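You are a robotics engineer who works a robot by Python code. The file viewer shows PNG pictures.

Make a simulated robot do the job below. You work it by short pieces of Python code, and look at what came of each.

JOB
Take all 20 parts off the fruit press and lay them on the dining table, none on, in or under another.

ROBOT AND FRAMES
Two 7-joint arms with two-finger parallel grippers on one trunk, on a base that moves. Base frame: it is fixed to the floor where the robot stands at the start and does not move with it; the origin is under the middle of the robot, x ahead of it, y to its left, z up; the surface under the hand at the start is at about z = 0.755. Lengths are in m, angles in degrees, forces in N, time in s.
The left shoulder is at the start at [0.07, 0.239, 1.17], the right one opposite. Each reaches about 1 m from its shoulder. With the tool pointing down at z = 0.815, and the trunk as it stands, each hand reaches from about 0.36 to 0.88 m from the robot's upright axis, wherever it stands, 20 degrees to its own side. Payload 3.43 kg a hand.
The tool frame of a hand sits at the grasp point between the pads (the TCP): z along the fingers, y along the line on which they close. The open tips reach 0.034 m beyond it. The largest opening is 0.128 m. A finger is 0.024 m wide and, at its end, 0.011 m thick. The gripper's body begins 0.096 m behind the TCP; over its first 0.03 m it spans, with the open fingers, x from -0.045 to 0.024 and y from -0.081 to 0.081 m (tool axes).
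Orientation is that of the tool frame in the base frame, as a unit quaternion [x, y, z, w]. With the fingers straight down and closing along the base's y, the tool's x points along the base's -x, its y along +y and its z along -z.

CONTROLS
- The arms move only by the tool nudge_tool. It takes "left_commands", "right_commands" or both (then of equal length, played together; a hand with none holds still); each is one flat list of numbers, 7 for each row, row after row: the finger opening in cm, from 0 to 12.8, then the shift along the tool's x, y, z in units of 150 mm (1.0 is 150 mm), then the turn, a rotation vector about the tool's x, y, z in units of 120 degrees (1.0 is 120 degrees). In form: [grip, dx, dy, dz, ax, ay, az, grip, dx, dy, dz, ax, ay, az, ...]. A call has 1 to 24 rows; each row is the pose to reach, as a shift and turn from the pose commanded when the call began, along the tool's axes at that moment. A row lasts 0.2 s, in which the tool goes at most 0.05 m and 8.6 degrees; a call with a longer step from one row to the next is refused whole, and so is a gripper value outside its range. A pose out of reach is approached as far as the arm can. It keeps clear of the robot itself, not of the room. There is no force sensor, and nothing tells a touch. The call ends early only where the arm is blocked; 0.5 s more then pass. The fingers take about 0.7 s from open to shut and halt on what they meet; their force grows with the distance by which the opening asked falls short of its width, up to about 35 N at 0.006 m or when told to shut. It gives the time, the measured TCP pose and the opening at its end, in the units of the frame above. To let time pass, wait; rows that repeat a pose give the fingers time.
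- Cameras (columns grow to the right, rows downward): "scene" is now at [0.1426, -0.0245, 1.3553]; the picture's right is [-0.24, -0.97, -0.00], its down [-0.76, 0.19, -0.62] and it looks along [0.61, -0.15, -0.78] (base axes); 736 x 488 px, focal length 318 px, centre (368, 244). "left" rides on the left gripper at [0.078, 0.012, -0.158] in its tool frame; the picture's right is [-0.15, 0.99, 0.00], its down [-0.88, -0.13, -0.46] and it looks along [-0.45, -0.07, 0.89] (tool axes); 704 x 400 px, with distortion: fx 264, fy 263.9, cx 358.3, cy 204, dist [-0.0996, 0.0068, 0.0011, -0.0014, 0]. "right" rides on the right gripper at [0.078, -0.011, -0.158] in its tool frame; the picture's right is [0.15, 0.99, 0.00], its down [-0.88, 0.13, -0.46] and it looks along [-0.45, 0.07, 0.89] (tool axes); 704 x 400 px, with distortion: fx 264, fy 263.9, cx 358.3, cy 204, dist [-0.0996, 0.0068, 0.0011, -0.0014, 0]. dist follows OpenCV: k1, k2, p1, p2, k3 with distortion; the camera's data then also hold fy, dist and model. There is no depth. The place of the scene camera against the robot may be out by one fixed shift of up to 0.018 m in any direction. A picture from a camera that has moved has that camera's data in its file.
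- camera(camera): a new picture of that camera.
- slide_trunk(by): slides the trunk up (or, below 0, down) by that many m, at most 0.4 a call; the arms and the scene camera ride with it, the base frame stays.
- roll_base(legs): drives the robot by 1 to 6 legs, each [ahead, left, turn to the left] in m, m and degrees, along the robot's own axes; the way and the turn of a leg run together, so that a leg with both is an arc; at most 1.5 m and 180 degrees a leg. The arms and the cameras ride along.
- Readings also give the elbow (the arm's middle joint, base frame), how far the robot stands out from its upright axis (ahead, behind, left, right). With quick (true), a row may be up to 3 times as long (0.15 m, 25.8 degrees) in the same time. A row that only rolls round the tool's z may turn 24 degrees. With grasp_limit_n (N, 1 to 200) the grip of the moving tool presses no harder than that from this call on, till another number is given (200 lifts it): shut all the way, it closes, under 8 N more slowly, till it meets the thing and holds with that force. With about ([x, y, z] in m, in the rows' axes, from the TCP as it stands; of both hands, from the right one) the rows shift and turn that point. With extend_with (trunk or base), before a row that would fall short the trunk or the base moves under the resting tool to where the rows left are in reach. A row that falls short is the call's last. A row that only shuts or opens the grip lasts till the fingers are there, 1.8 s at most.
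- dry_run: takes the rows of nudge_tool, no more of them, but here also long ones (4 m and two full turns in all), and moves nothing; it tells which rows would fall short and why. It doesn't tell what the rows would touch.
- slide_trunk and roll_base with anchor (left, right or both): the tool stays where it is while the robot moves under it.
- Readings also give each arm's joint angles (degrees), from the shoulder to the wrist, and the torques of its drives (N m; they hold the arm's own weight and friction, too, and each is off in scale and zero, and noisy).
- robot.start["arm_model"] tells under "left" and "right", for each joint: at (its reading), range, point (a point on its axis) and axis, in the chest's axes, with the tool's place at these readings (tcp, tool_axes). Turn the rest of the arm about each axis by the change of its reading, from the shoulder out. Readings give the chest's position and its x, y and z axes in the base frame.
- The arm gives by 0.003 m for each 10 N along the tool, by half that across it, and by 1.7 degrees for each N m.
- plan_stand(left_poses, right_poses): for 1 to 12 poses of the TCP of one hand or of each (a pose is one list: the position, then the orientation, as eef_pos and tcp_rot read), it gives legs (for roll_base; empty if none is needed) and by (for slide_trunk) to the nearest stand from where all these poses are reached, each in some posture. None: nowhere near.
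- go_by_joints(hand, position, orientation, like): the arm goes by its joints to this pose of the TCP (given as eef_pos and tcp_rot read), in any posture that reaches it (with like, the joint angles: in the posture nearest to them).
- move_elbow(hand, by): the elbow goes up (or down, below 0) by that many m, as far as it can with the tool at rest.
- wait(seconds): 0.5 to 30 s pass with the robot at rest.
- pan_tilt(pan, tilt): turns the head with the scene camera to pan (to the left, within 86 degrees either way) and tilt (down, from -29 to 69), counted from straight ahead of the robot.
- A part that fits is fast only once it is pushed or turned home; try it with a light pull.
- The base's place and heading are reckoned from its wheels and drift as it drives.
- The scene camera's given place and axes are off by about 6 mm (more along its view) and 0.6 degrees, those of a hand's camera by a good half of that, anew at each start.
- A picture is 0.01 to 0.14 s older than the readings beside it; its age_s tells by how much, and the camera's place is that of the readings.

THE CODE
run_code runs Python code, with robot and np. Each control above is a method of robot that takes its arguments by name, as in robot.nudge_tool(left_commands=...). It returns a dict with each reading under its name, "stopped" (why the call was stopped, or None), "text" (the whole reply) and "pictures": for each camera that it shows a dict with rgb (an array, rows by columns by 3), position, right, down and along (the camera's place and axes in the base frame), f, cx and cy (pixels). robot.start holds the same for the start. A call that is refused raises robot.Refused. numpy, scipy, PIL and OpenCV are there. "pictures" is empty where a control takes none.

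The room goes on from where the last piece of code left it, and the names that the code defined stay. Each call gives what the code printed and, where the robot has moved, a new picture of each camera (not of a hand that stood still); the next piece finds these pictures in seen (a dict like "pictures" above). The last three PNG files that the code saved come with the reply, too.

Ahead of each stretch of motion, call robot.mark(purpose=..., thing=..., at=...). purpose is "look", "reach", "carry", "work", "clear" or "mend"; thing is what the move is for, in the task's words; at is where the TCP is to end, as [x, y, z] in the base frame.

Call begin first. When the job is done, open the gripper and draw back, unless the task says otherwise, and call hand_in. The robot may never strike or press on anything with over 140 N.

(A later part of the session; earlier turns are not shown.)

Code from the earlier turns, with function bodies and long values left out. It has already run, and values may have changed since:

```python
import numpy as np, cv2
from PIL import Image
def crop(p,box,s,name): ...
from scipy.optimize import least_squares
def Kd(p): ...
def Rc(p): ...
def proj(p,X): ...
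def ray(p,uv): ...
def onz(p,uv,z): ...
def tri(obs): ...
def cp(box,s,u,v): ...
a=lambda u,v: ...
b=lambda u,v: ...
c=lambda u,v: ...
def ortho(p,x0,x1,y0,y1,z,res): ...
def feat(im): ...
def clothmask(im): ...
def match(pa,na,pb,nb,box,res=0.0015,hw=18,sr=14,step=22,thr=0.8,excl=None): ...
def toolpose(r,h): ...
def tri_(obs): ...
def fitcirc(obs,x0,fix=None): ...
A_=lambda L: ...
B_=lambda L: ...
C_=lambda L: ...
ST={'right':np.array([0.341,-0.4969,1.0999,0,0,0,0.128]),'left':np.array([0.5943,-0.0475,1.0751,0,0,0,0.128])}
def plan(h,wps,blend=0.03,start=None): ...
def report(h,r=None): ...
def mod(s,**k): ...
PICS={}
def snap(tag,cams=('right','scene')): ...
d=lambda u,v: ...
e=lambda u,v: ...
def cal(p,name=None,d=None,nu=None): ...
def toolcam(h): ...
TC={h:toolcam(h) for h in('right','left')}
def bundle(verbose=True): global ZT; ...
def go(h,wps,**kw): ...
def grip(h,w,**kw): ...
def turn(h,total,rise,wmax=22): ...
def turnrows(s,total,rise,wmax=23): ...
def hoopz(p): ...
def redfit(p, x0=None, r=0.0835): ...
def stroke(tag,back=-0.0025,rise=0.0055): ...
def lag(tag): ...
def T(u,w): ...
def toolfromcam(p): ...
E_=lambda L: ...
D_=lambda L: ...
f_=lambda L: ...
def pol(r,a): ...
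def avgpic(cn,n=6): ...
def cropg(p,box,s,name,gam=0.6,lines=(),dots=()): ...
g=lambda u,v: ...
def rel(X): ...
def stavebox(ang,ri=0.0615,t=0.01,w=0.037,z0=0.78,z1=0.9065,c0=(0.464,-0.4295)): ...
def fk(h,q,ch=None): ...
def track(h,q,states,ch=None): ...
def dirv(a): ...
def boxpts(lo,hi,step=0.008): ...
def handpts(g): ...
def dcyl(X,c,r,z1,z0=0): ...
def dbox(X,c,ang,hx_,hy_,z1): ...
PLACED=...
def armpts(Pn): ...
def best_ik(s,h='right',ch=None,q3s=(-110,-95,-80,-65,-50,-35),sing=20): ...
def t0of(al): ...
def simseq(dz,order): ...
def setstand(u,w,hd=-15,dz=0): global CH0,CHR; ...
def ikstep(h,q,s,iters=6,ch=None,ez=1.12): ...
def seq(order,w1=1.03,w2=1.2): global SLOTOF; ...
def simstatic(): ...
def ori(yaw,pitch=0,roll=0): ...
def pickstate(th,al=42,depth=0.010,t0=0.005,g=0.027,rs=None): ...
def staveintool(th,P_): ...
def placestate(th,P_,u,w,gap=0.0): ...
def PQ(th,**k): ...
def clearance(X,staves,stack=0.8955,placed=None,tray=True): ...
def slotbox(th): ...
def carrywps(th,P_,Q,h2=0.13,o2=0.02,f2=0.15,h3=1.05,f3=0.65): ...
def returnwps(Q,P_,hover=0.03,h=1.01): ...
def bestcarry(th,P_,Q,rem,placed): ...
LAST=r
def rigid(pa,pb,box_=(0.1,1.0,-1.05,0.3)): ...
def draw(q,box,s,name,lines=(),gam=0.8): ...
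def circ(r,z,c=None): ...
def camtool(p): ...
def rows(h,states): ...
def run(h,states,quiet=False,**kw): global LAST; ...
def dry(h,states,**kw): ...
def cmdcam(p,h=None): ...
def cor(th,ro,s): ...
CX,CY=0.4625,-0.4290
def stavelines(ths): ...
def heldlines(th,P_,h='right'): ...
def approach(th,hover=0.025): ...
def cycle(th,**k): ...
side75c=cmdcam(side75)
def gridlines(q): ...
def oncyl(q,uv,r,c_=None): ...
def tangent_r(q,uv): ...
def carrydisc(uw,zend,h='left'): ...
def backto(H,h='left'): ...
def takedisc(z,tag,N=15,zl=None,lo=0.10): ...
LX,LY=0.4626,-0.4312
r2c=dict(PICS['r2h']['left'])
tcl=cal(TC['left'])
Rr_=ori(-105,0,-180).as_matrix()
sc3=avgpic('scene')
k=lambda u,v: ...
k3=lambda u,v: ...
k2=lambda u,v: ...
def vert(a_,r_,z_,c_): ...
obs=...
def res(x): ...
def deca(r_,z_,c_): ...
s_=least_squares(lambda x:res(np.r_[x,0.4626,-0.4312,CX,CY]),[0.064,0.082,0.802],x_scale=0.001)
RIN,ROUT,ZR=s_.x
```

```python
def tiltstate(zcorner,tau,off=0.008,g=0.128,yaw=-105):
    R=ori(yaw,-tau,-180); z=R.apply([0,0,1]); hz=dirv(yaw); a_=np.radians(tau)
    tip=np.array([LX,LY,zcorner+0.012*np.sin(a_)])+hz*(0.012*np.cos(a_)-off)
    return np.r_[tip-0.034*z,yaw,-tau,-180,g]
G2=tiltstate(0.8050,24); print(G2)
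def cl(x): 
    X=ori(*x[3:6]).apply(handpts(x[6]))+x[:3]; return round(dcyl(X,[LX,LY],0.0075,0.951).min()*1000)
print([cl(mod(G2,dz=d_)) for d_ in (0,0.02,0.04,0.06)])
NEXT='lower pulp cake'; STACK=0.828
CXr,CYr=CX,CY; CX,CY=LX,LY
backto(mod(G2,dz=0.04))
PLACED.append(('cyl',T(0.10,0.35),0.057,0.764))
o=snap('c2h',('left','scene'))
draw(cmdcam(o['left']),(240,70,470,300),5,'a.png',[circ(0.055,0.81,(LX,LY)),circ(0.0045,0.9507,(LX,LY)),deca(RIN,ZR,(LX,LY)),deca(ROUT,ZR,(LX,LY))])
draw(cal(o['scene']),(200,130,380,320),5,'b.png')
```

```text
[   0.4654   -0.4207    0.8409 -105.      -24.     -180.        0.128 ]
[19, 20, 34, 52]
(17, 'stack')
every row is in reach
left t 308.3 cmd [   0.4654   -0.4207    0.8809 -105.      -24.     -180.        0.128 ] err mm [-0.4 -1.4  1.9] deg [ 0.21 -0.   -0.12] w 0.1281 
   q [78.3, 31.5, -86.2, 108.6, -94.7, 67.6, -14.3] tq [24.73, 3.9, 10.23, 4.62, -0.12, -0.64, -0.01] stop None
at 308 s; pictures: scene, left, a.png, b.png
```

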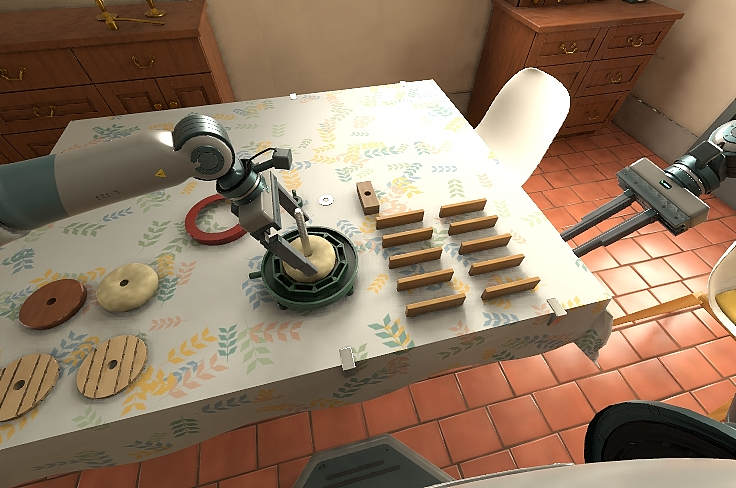

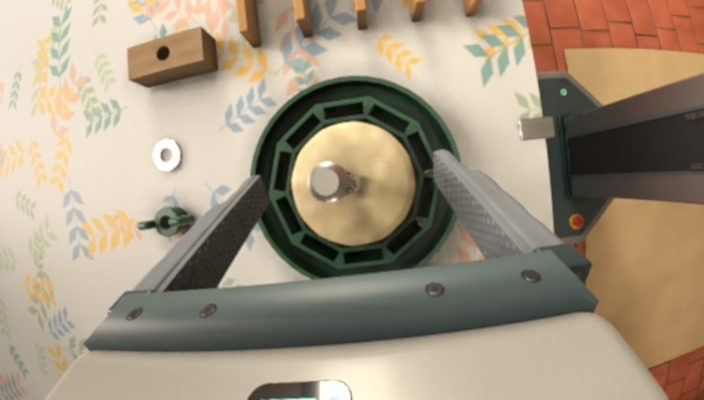

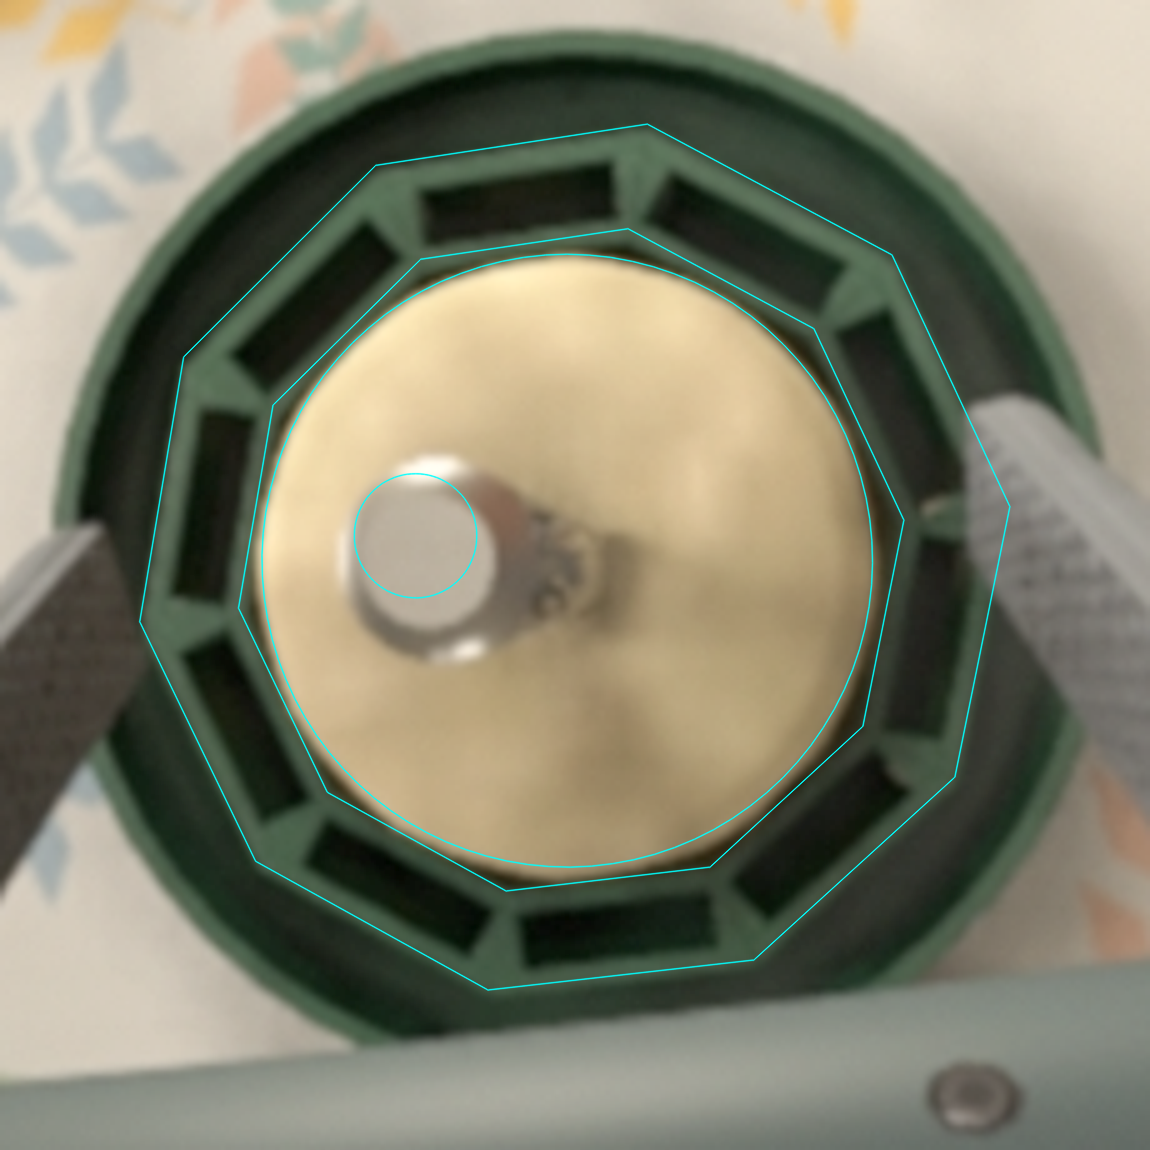

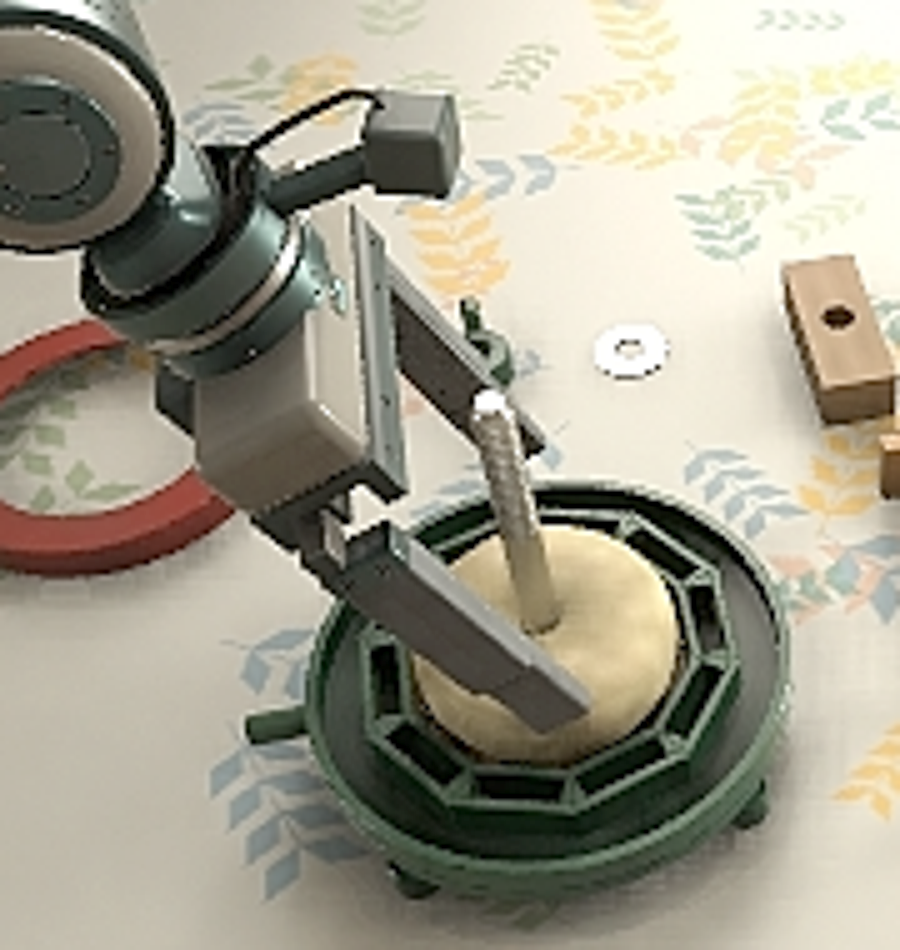

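```python
THING='lower pulp cake'
run('left',np.r_[plan('left',[(mod(G2,dz=0.012),0.015),(G2,0.007)]),[mod(G2,g=0)]],grasp_limit_n=14)
w=LAST['left_width']; assert 0.10<w<0.115,w
o=snap('c2g',('left','scene')); draw(cal(o['scene']),(220,150,380,320),6,'c.png')
s=ST['left']
robot.mark(purpose='carry',thing=THING,at=mod(s,dz=0.175)[:3].tolist())
go('left',[(mod(s,dz=0.016),0.008),(mod(s,dz=0.175),0.024)])
o=snap('c2l',('left','scene'))
draw(cmdcam(o['left']),(230,60,480,300),4,'a.png')
draw(cal(o['scene']),(230,140,390,320),6,'b.png')
```

```text
left t 311.0 cmd [   0.4654   -0.4207    0.8409 -105.      -24.     -180.        0.    ] err mm [-0.7 -1.   1.2] deg [ 0.21 -0.   -0.12] w 0.1099 
   q [75.5, 31.1, -88.5, 106.9, -97.5, 64.8, -15.4] tq [25.63, 3.11, 10.99, 3.83, -0.01, -0.78, 0.03] stop None
left t 313.5 cmd [   0.4654   -0.4207    1.0159 -105.      -24.     -180.        0.    ] err mm [-0.8 -0.7  1.4] deg [ 0.39  0.13 -0.16] w 0.1099 
   q [89.7, 31.0, -80.1, 109.0, -82.2, 76.1, -11.8] tq [26.79, 4.24, 13.26, 1.22, 0.21, -0.79, -0.06] stop None
at 313 s; pictures: scene, left, c.png, a.png, b.png
```

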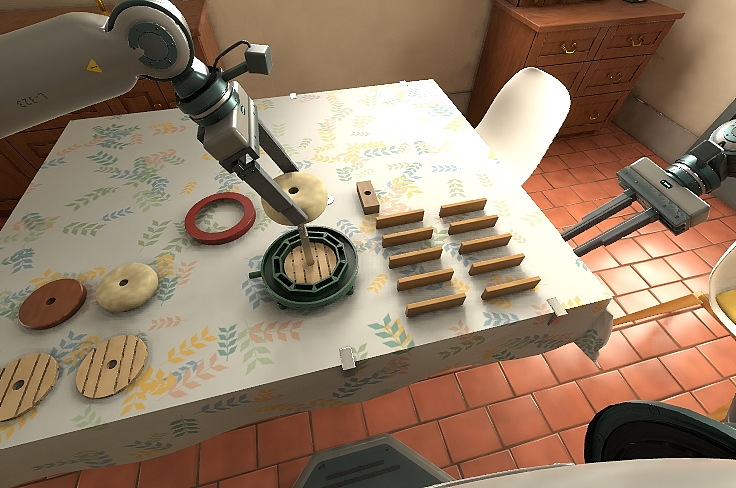

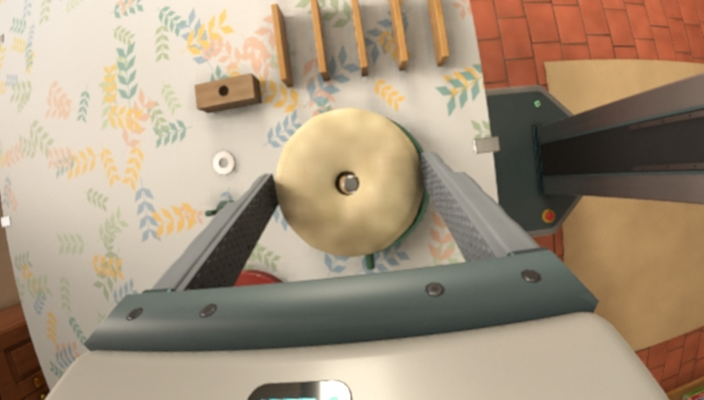

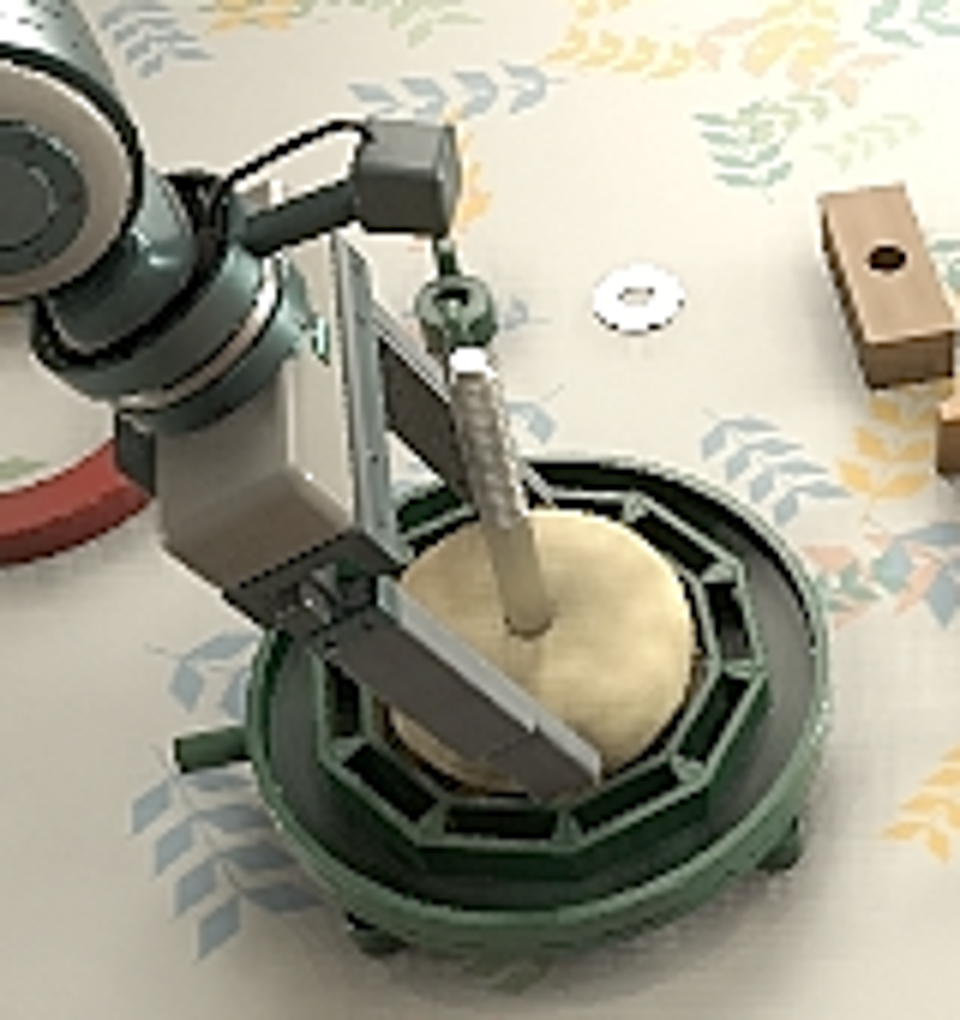

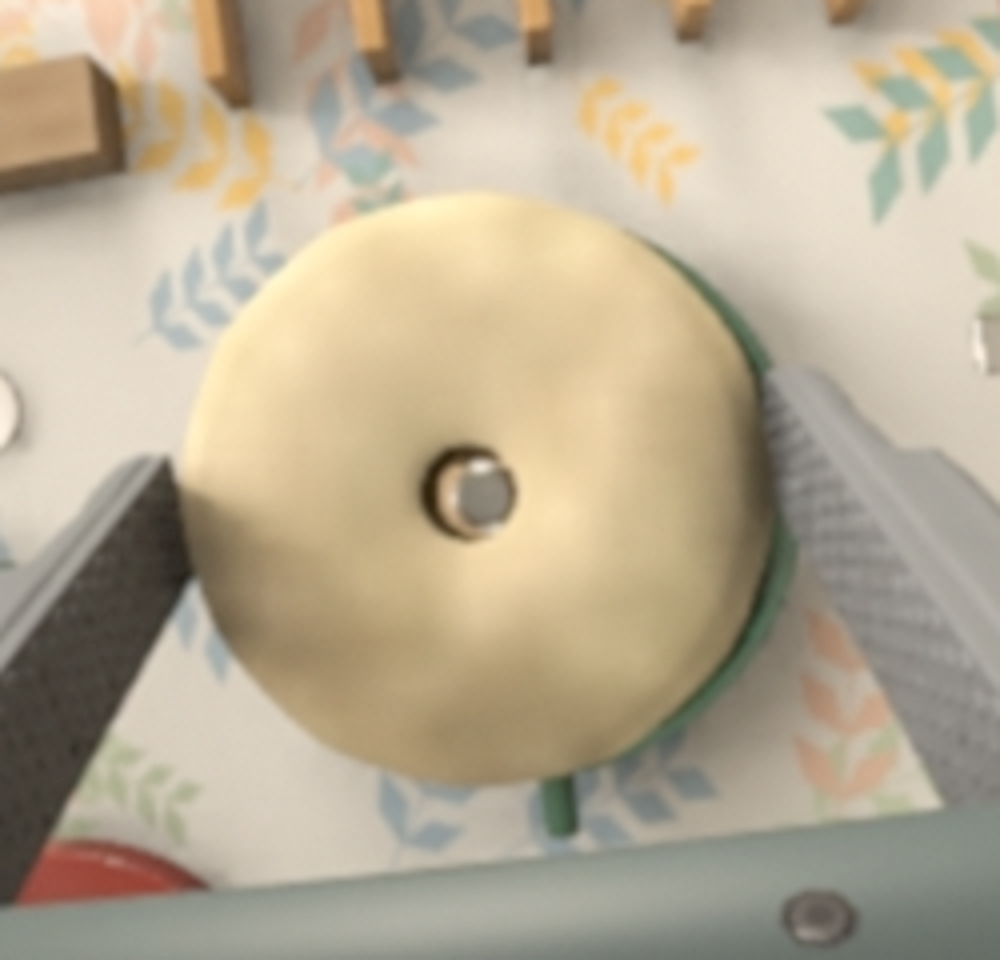

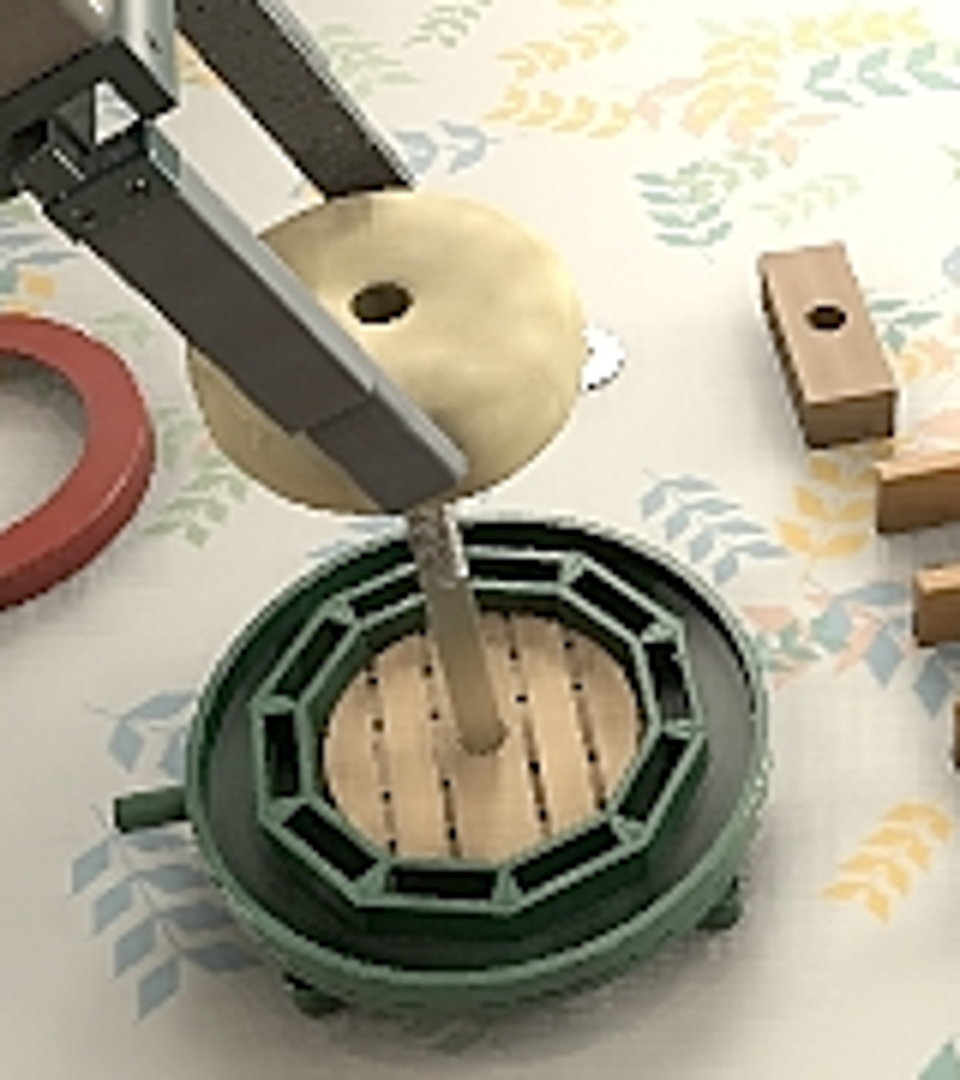

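```python
carrydisc((0.262,0.482),0.7555+0.049)
sc4=avgpic('scene',8)
draw(cal(sc4),(245,210,365,320),9,'a.png',gam=0.6)
rr_=avgpic('right'); draw(cmdcam(rr_),(390,0,510,60),9,'c.png',gam=0.6)
```

```text
every row is in reach
left t 316.3 cmd [   0.5659   -0.1973    0.8045 -105.      -24.     -180.        0.    ] err mm [-0.2 -0.2  1.3] deg [ 0.23  0.15 -0.16] w 0.1099 
   q [69.6, 53.7, -83.6, 97.8, -85.0, 65.7, -50.8] tq [23.26, 8.46, 11.97, 3.05, 0.54, -0.7, 0.0] stop None
at 316 s; pictures: scene, left, a.png, c.png
```

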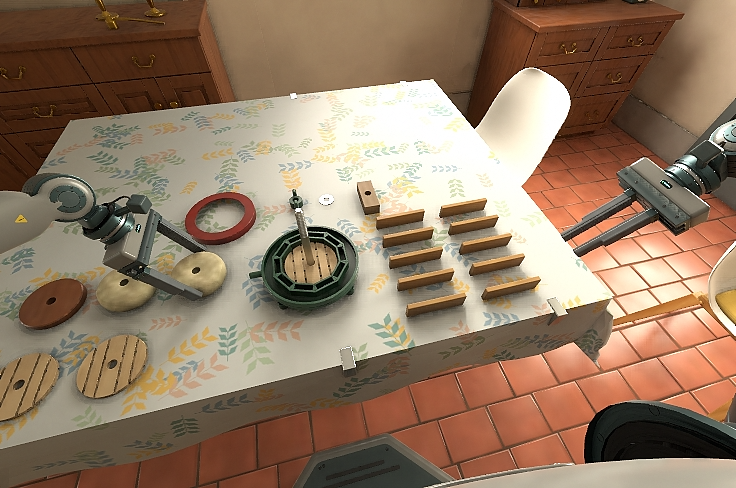

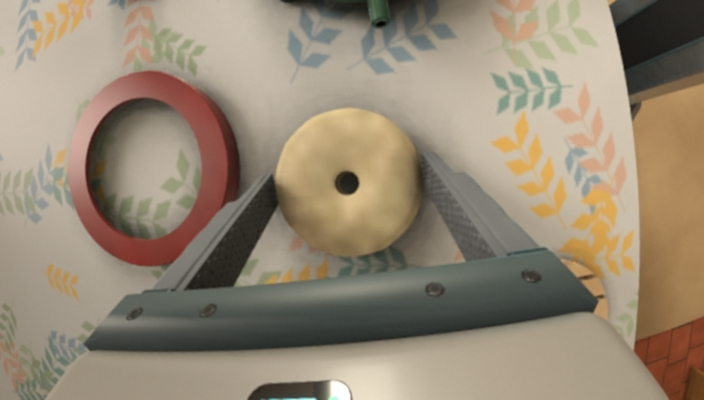

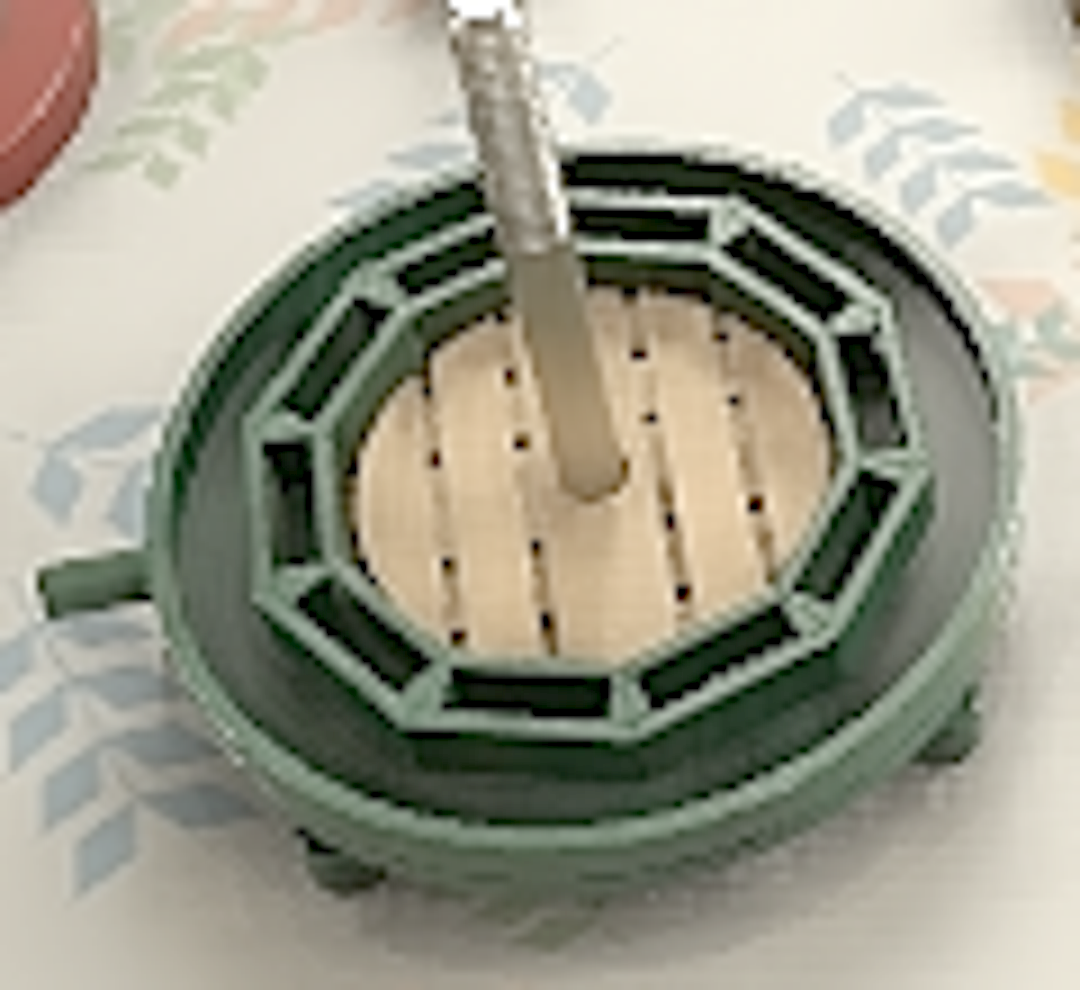

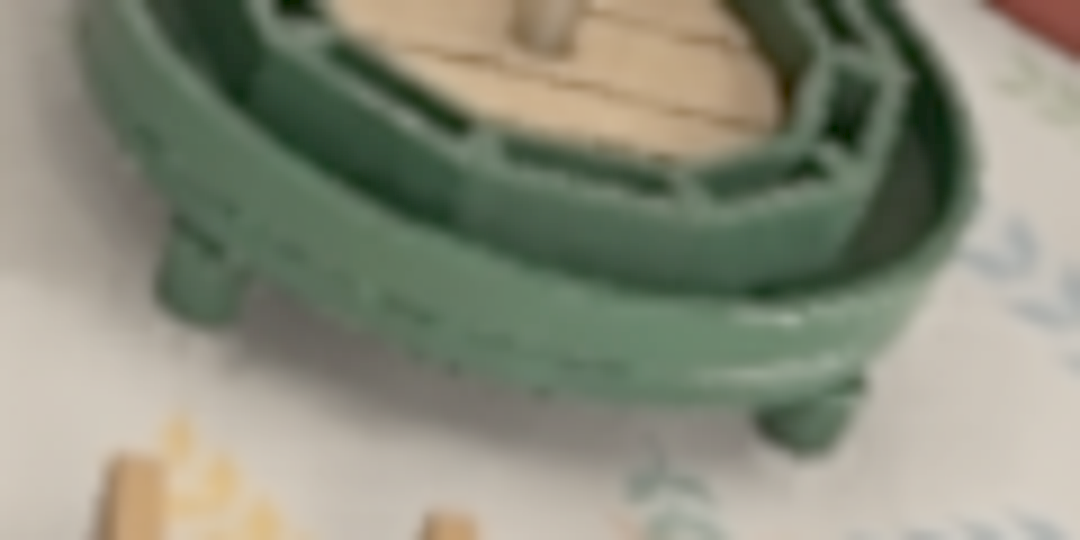

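```python
def ringstate(th,yaw,zcorner,tau,r_=0.0685,g=0.034):
    R=ori(yaw,-tau,-180); z=R.apply([0,0,1]); hz=dirv(yaw); a_=np.radians(tau)
    tip=np.array([LX,LY,zcorner+0.012*np.sin(a_)])+dirv(th)*r_+hz*(0.012*np.cos(a_)-0.006)
    return np.r_[tip-0.034*z,yaw,-tau,-180,g]
GR=ringstate(183,-87,0.794,27); print(GR,[cl(mod(GR,dz=d_)) for d_ in (0,0.02,0.04,0.06)])
robot.mark(purpose='clear',thing='lower pulp cake',at=(ST['left'][:3]+[0,0,0.06]).tolist())
grip('left',0.128,quiet=True); s=ST['left']
PLACED.append(('cyl',T(0.262,0.493),0.056,0.792))
H=mod(GR,dz=0.035)
w2=s+0.5*(H-s); w2[2]=0.90
pa=plan('left',[(mod(s,dz=0.055),0.03),(w2,0.04),(H,0.035)])
print(min(clearance(ori(*x[3:6]).apply(handpts(x[6]))+x[:3],[],stack=0.8035) for x in pa[3:]))
r=dry('left',np.r_[pa,[GR]]); assert 'every row' in r['text']
robot.mark(purpose='reach',thing='pocket ring round the last rack',at=GR[:3].tolist())
run('left',pa)
lr=avgpic('left',8); lrc=cmdcam(lr)
draw(lrc,(150,60,420,300),4,'a.png',gam=0.6)
draw(lrc,(150,60,420,300),4,'b.png',[circ(0.0567,0.7915,(LX,LY)),deca(RIN,ZR,(LX,LY)),deca(ROUT,ZR,(LX,LY))],gam=0.6)
```

```text
[   0.3936   -0.4241    0.8297  -87.      -27.     -180.        0.034 ] [24, 24, 25, 25]
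(9, 'spindle')
every row is in reach
left t 319.9 cmd [   0.3936   -0.4241    0.8647  -87.      -27.     -180.        0.034 ] err mm [-2.2 -1.5  2.2] deg [ 0.33 -0.16  0.46] w 0.0778 
   q [72.5, 31.4, -85.8, 125.3, -115.6, 69.8, 22.9] tq [22.32, 5.05, 10.33, 4.21, -0.37, -0.53, 0.18] stop None
at 322 s; pictures: scene, left, a.png, b.png
```

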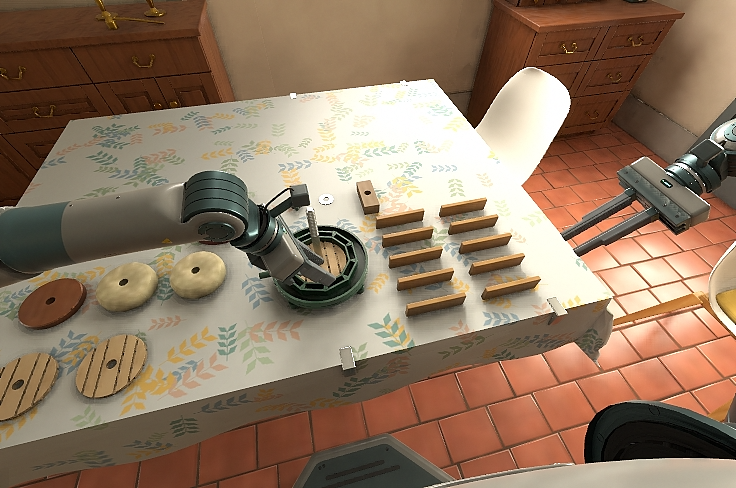

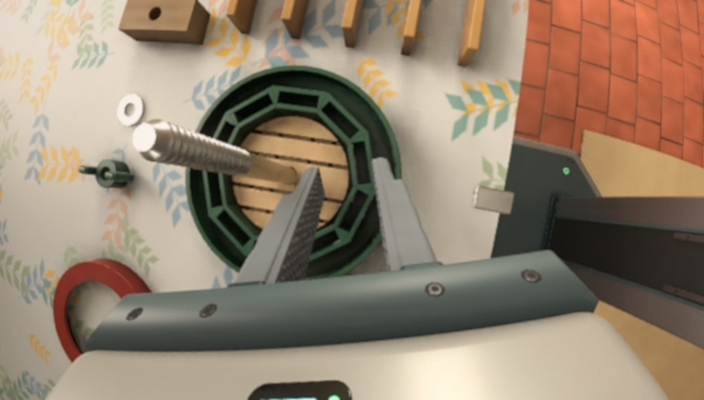

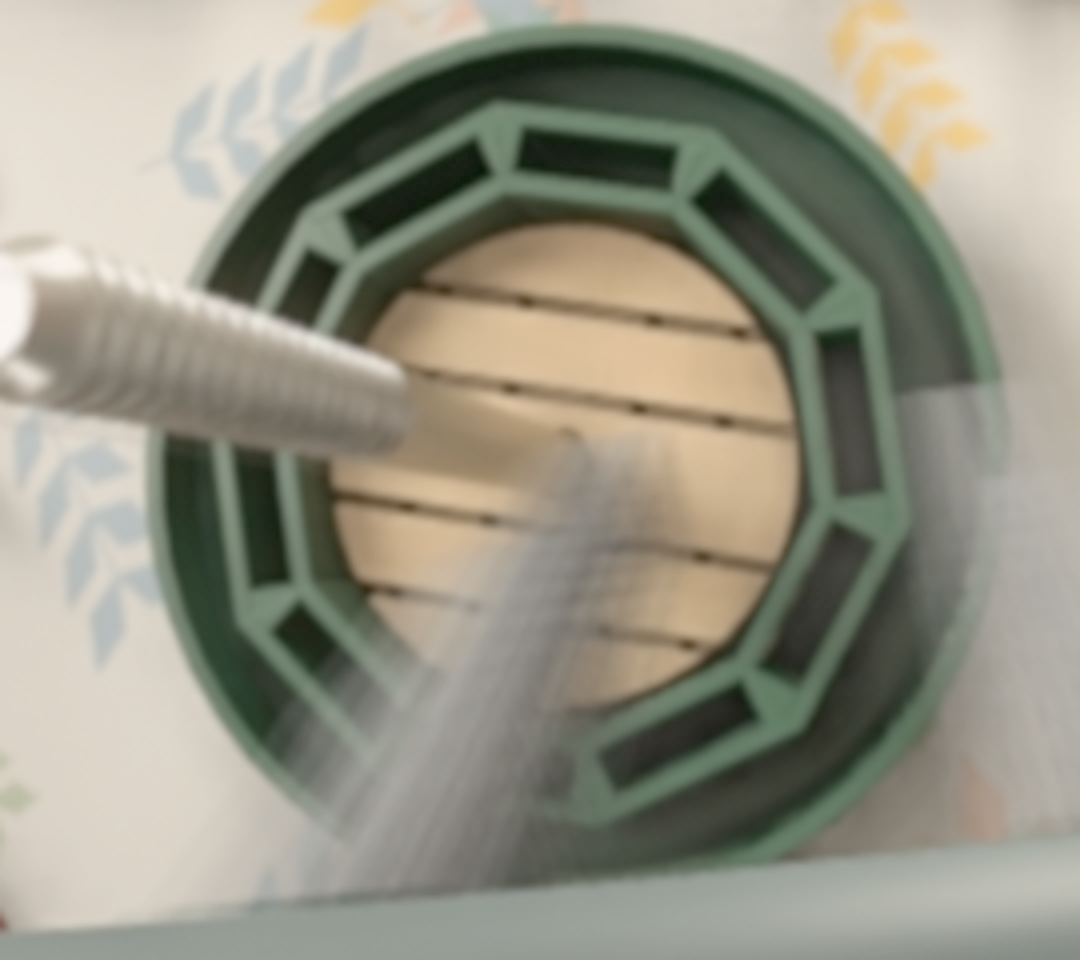

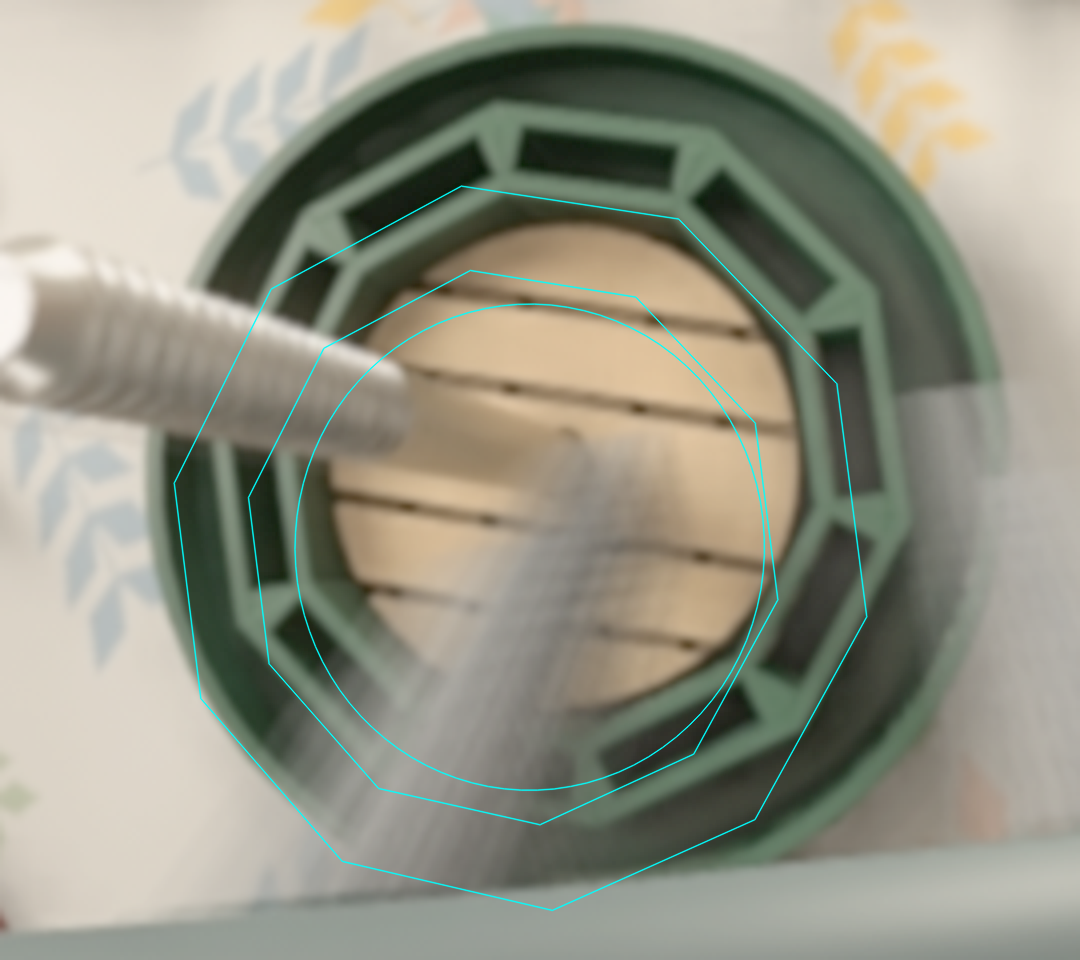

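```python
lr=avgpic('left',6); lrc=cmdcam(lr); sc5=avgpic('scene',6)
r=robot.camera(camera='left'); print(r['left_width'],r['time_s'])
k=lambda u,v:cp((150,60),4,u,v)
obs=[(-51,1,k(497,100)),(-87,1,k(715,130)),(-123,1,k(878,293)),(-159,1,k(910,520)),(165,1,k(803,728)),(129,1,k(590,828)),(-15,1,k(305,210)),(57,1,k(238,620)),
     (-51,0,k(508,192)),(-87,0,k(672,212)),(-123,0,k(797,335)),(-159,0,k(820,505)),(-15,0,k(358,275))]
def res2(x,da): return np.concatenate([proj(lrc,vert(a_+da+x[2],ROUT if ou else RIN,ZR,x[:2]))[0]-uv for a_,ou,uv in obs])
for da in (0,-36,36):
    s_=least_squares(res2,[LX,LY,0],args=(da,),x_scale=[0.001,0.001,1]); print(da,s_.x,np.abs(s_.fun).max())
    if abs(s_.x[2])<18: PX,PY,PA=s_.x
print('moved',(PX-LX)*1000,(PY-LY)*1000,PA)
draw(lrc,(150,60,420,300),4,'a.png',gam=0.6)
draw(cal(sc5),(230,170,400,320),6,'b.png',gam=0.7)
```

```text
Traceback (most recent call last):
  File "code71", line 3, in <module>
    r=robot.camera(camera='left'); print(r['left_width'],r['time_s'])
                                         ~^^^^^^^^^^^^^^
KeyError: 'left_width'
at 322 s; pictures: none, as the robot has not moved
```

```python
k=lambda u,v:cp((150,60),4,u,v)
obs=[(-51,1,k(497,100)),(-87,1,k(715,130)),(-123,1,k(878,293)),(-159,1,k(910,520)),(165,1,k(803,728)),(129,1,k(590,828)),(-15,1,k(305,210)),(57,1,k(238,620)),
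     (-51,0,k(508,192)),(-87,0,k(672,212)),(-123,0,k(797,335)),(-159,0,k(820,505)),(-15,0,k(358,275))]
def res2(x,da): return np.concatenate([proj(lrc,vert(a_+da+x[2],ROUT if ou else RIN,ZR,x[:2]))[0]-uv for a_,ou,uv in obs])
for da in (0,-36,36):
    s_=least_squares(res2,[LX,LY,0],args=(da,),x_scale=[0.001,0.001,1]); print(da,s_.x,np.abs(s_.fun).max())
    if abs(s_.x[2])<18: PX,PY,PA=s_.x
print('moved',(PX-LX)*1000,(PY-LY)*1000,PA)
draw(lrc,(150,60,420,300),4,'a.png',gam=0.6)
draw(cal(sc5),(230,170,400,320),6,'b.png',gam=0.7)
```

```text
0 [  0.4521  -0.4491 -35.1067] 1.7836742288028091
-36 [ 0.4521 -0.4491  0.8933] 1.78367404643447
36 [  0.4521  -0.4491 -71.1067] 1.7836742428314523
moved -10.510699618079379 -17.909153452578042 0.8932560162818017
at 322 s; pictures: a.png, b.png
```

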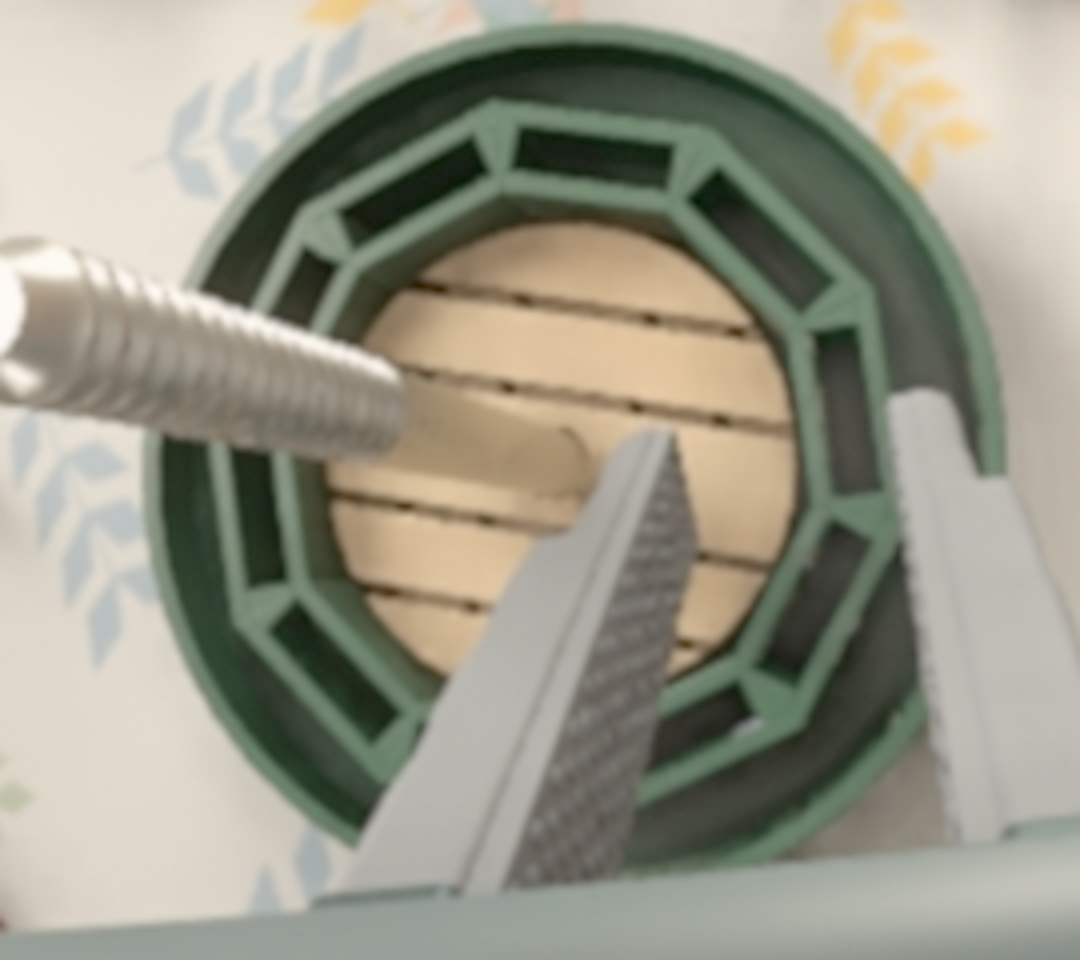

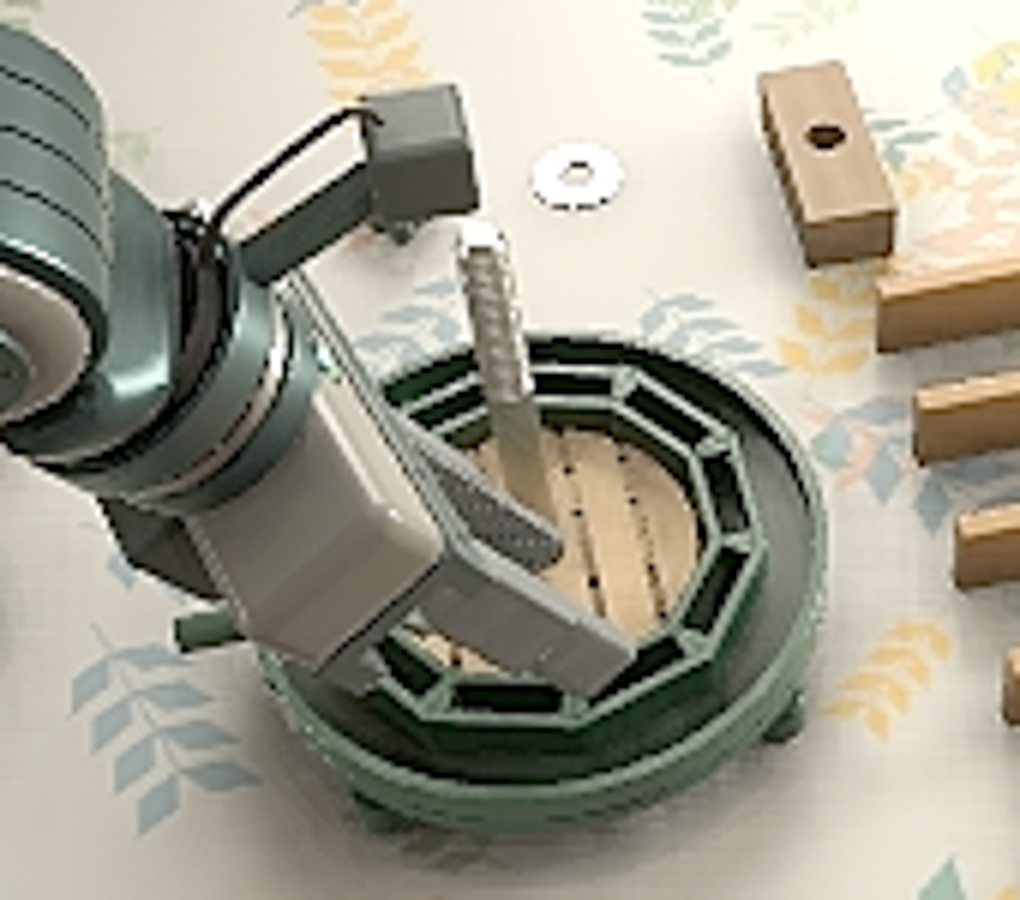

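```python
HOME=np.array([LX,LY]); LX,LY=PX,PY; CX,CY=LX,LY
GR=ringstate(183+PA,-87+PA,0.794,27,g=0.032)
robot.mark(purpose='reach',thing='pocket ring round the last rack',at=GR[:3].tolist())
go('left',[(mod(GR,dz=0.018),0.015),(GR,0.007)],grasp_limit_n=200)
tq0=np.array(LAST['left_joint torques'])
o=snap('ring0',('left','scene'))
grip('left',0)
w=LAST['left_width']; assert 0.014<w<0.024,w
o1=snap('ring1',('left','scene','right'))
robot.mark(purpose='work',thing='pocket ring: light pull',at=mod(GR,dz=0.005)[:3].tolist())
go('left',[(mod(GR,dz=0.005,g=0),0.003)])
o2=snap('ring2',('left','scene','right'))
def side(p1,p2,box,s,name):
    im=np.concatenate([np.array(Image.fromarray(p['rgb']).crop(box).resize(((box[2]-box[0])*s,(box[3]-box[1])*s),Image.BICUBIC)) for p in (p1,p2)],0)
    Image.fromarray((255*(im/255.)**0.7).astype(np.uint8)).save(name)
side(o1['right'],o2['right'],(380,0,510,65),8,'a.png')
side(o1['scene'],o2['scene'],(250,230,390,320),6,'b.png')
```

```text
left t 323.5 cmd [   0.383    -0.443     0.8297  -86.1067  -27.     -180.        0.032 ] err mm [-0.5 -1.4  3.1] deg [-0.09  0.04  0.1 ] w 0.0318 
   q [69.2, 28.7, -88.0, 123.2, -120.7, 68.3, 24.6] tq [22.22, 3.89, 9.93, 4.03, -0.3, -0.63, 0.01] stop None
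left t 324.1 cmd [   0.383    -0.443     0.8297  -86.1067  -27.     -180.        0.    ] err mm [-0.4 -1.5  2.7] deg [ 0.01 -0.02  0.19] w 0.0199 
   q [69.2, 28.6, -88.1, 123.2, -120.9, 68.4, 24.8] tq [20.62, 2.6, 8.91, 4.86, 0.39, -0.88, 0.03] stop None
left t 325.0 cmd [   0.383    -0.443     0.8347  -86.1067  -27.     -180.        0.    ] err mm [-0.4 -1.5 -2.2] deg [ 0.09 -0.09  0.21] w 0.0199 
   q [69.2, 28.6, -88.0, 123.4, -121.0, 68.6, 24.9] tq [26.58, 1.86, 14.45, 6.58, -0.04, -1.89, 0.03] stop None
at 325 s; pictures: scene, left, a.png, b.png
```

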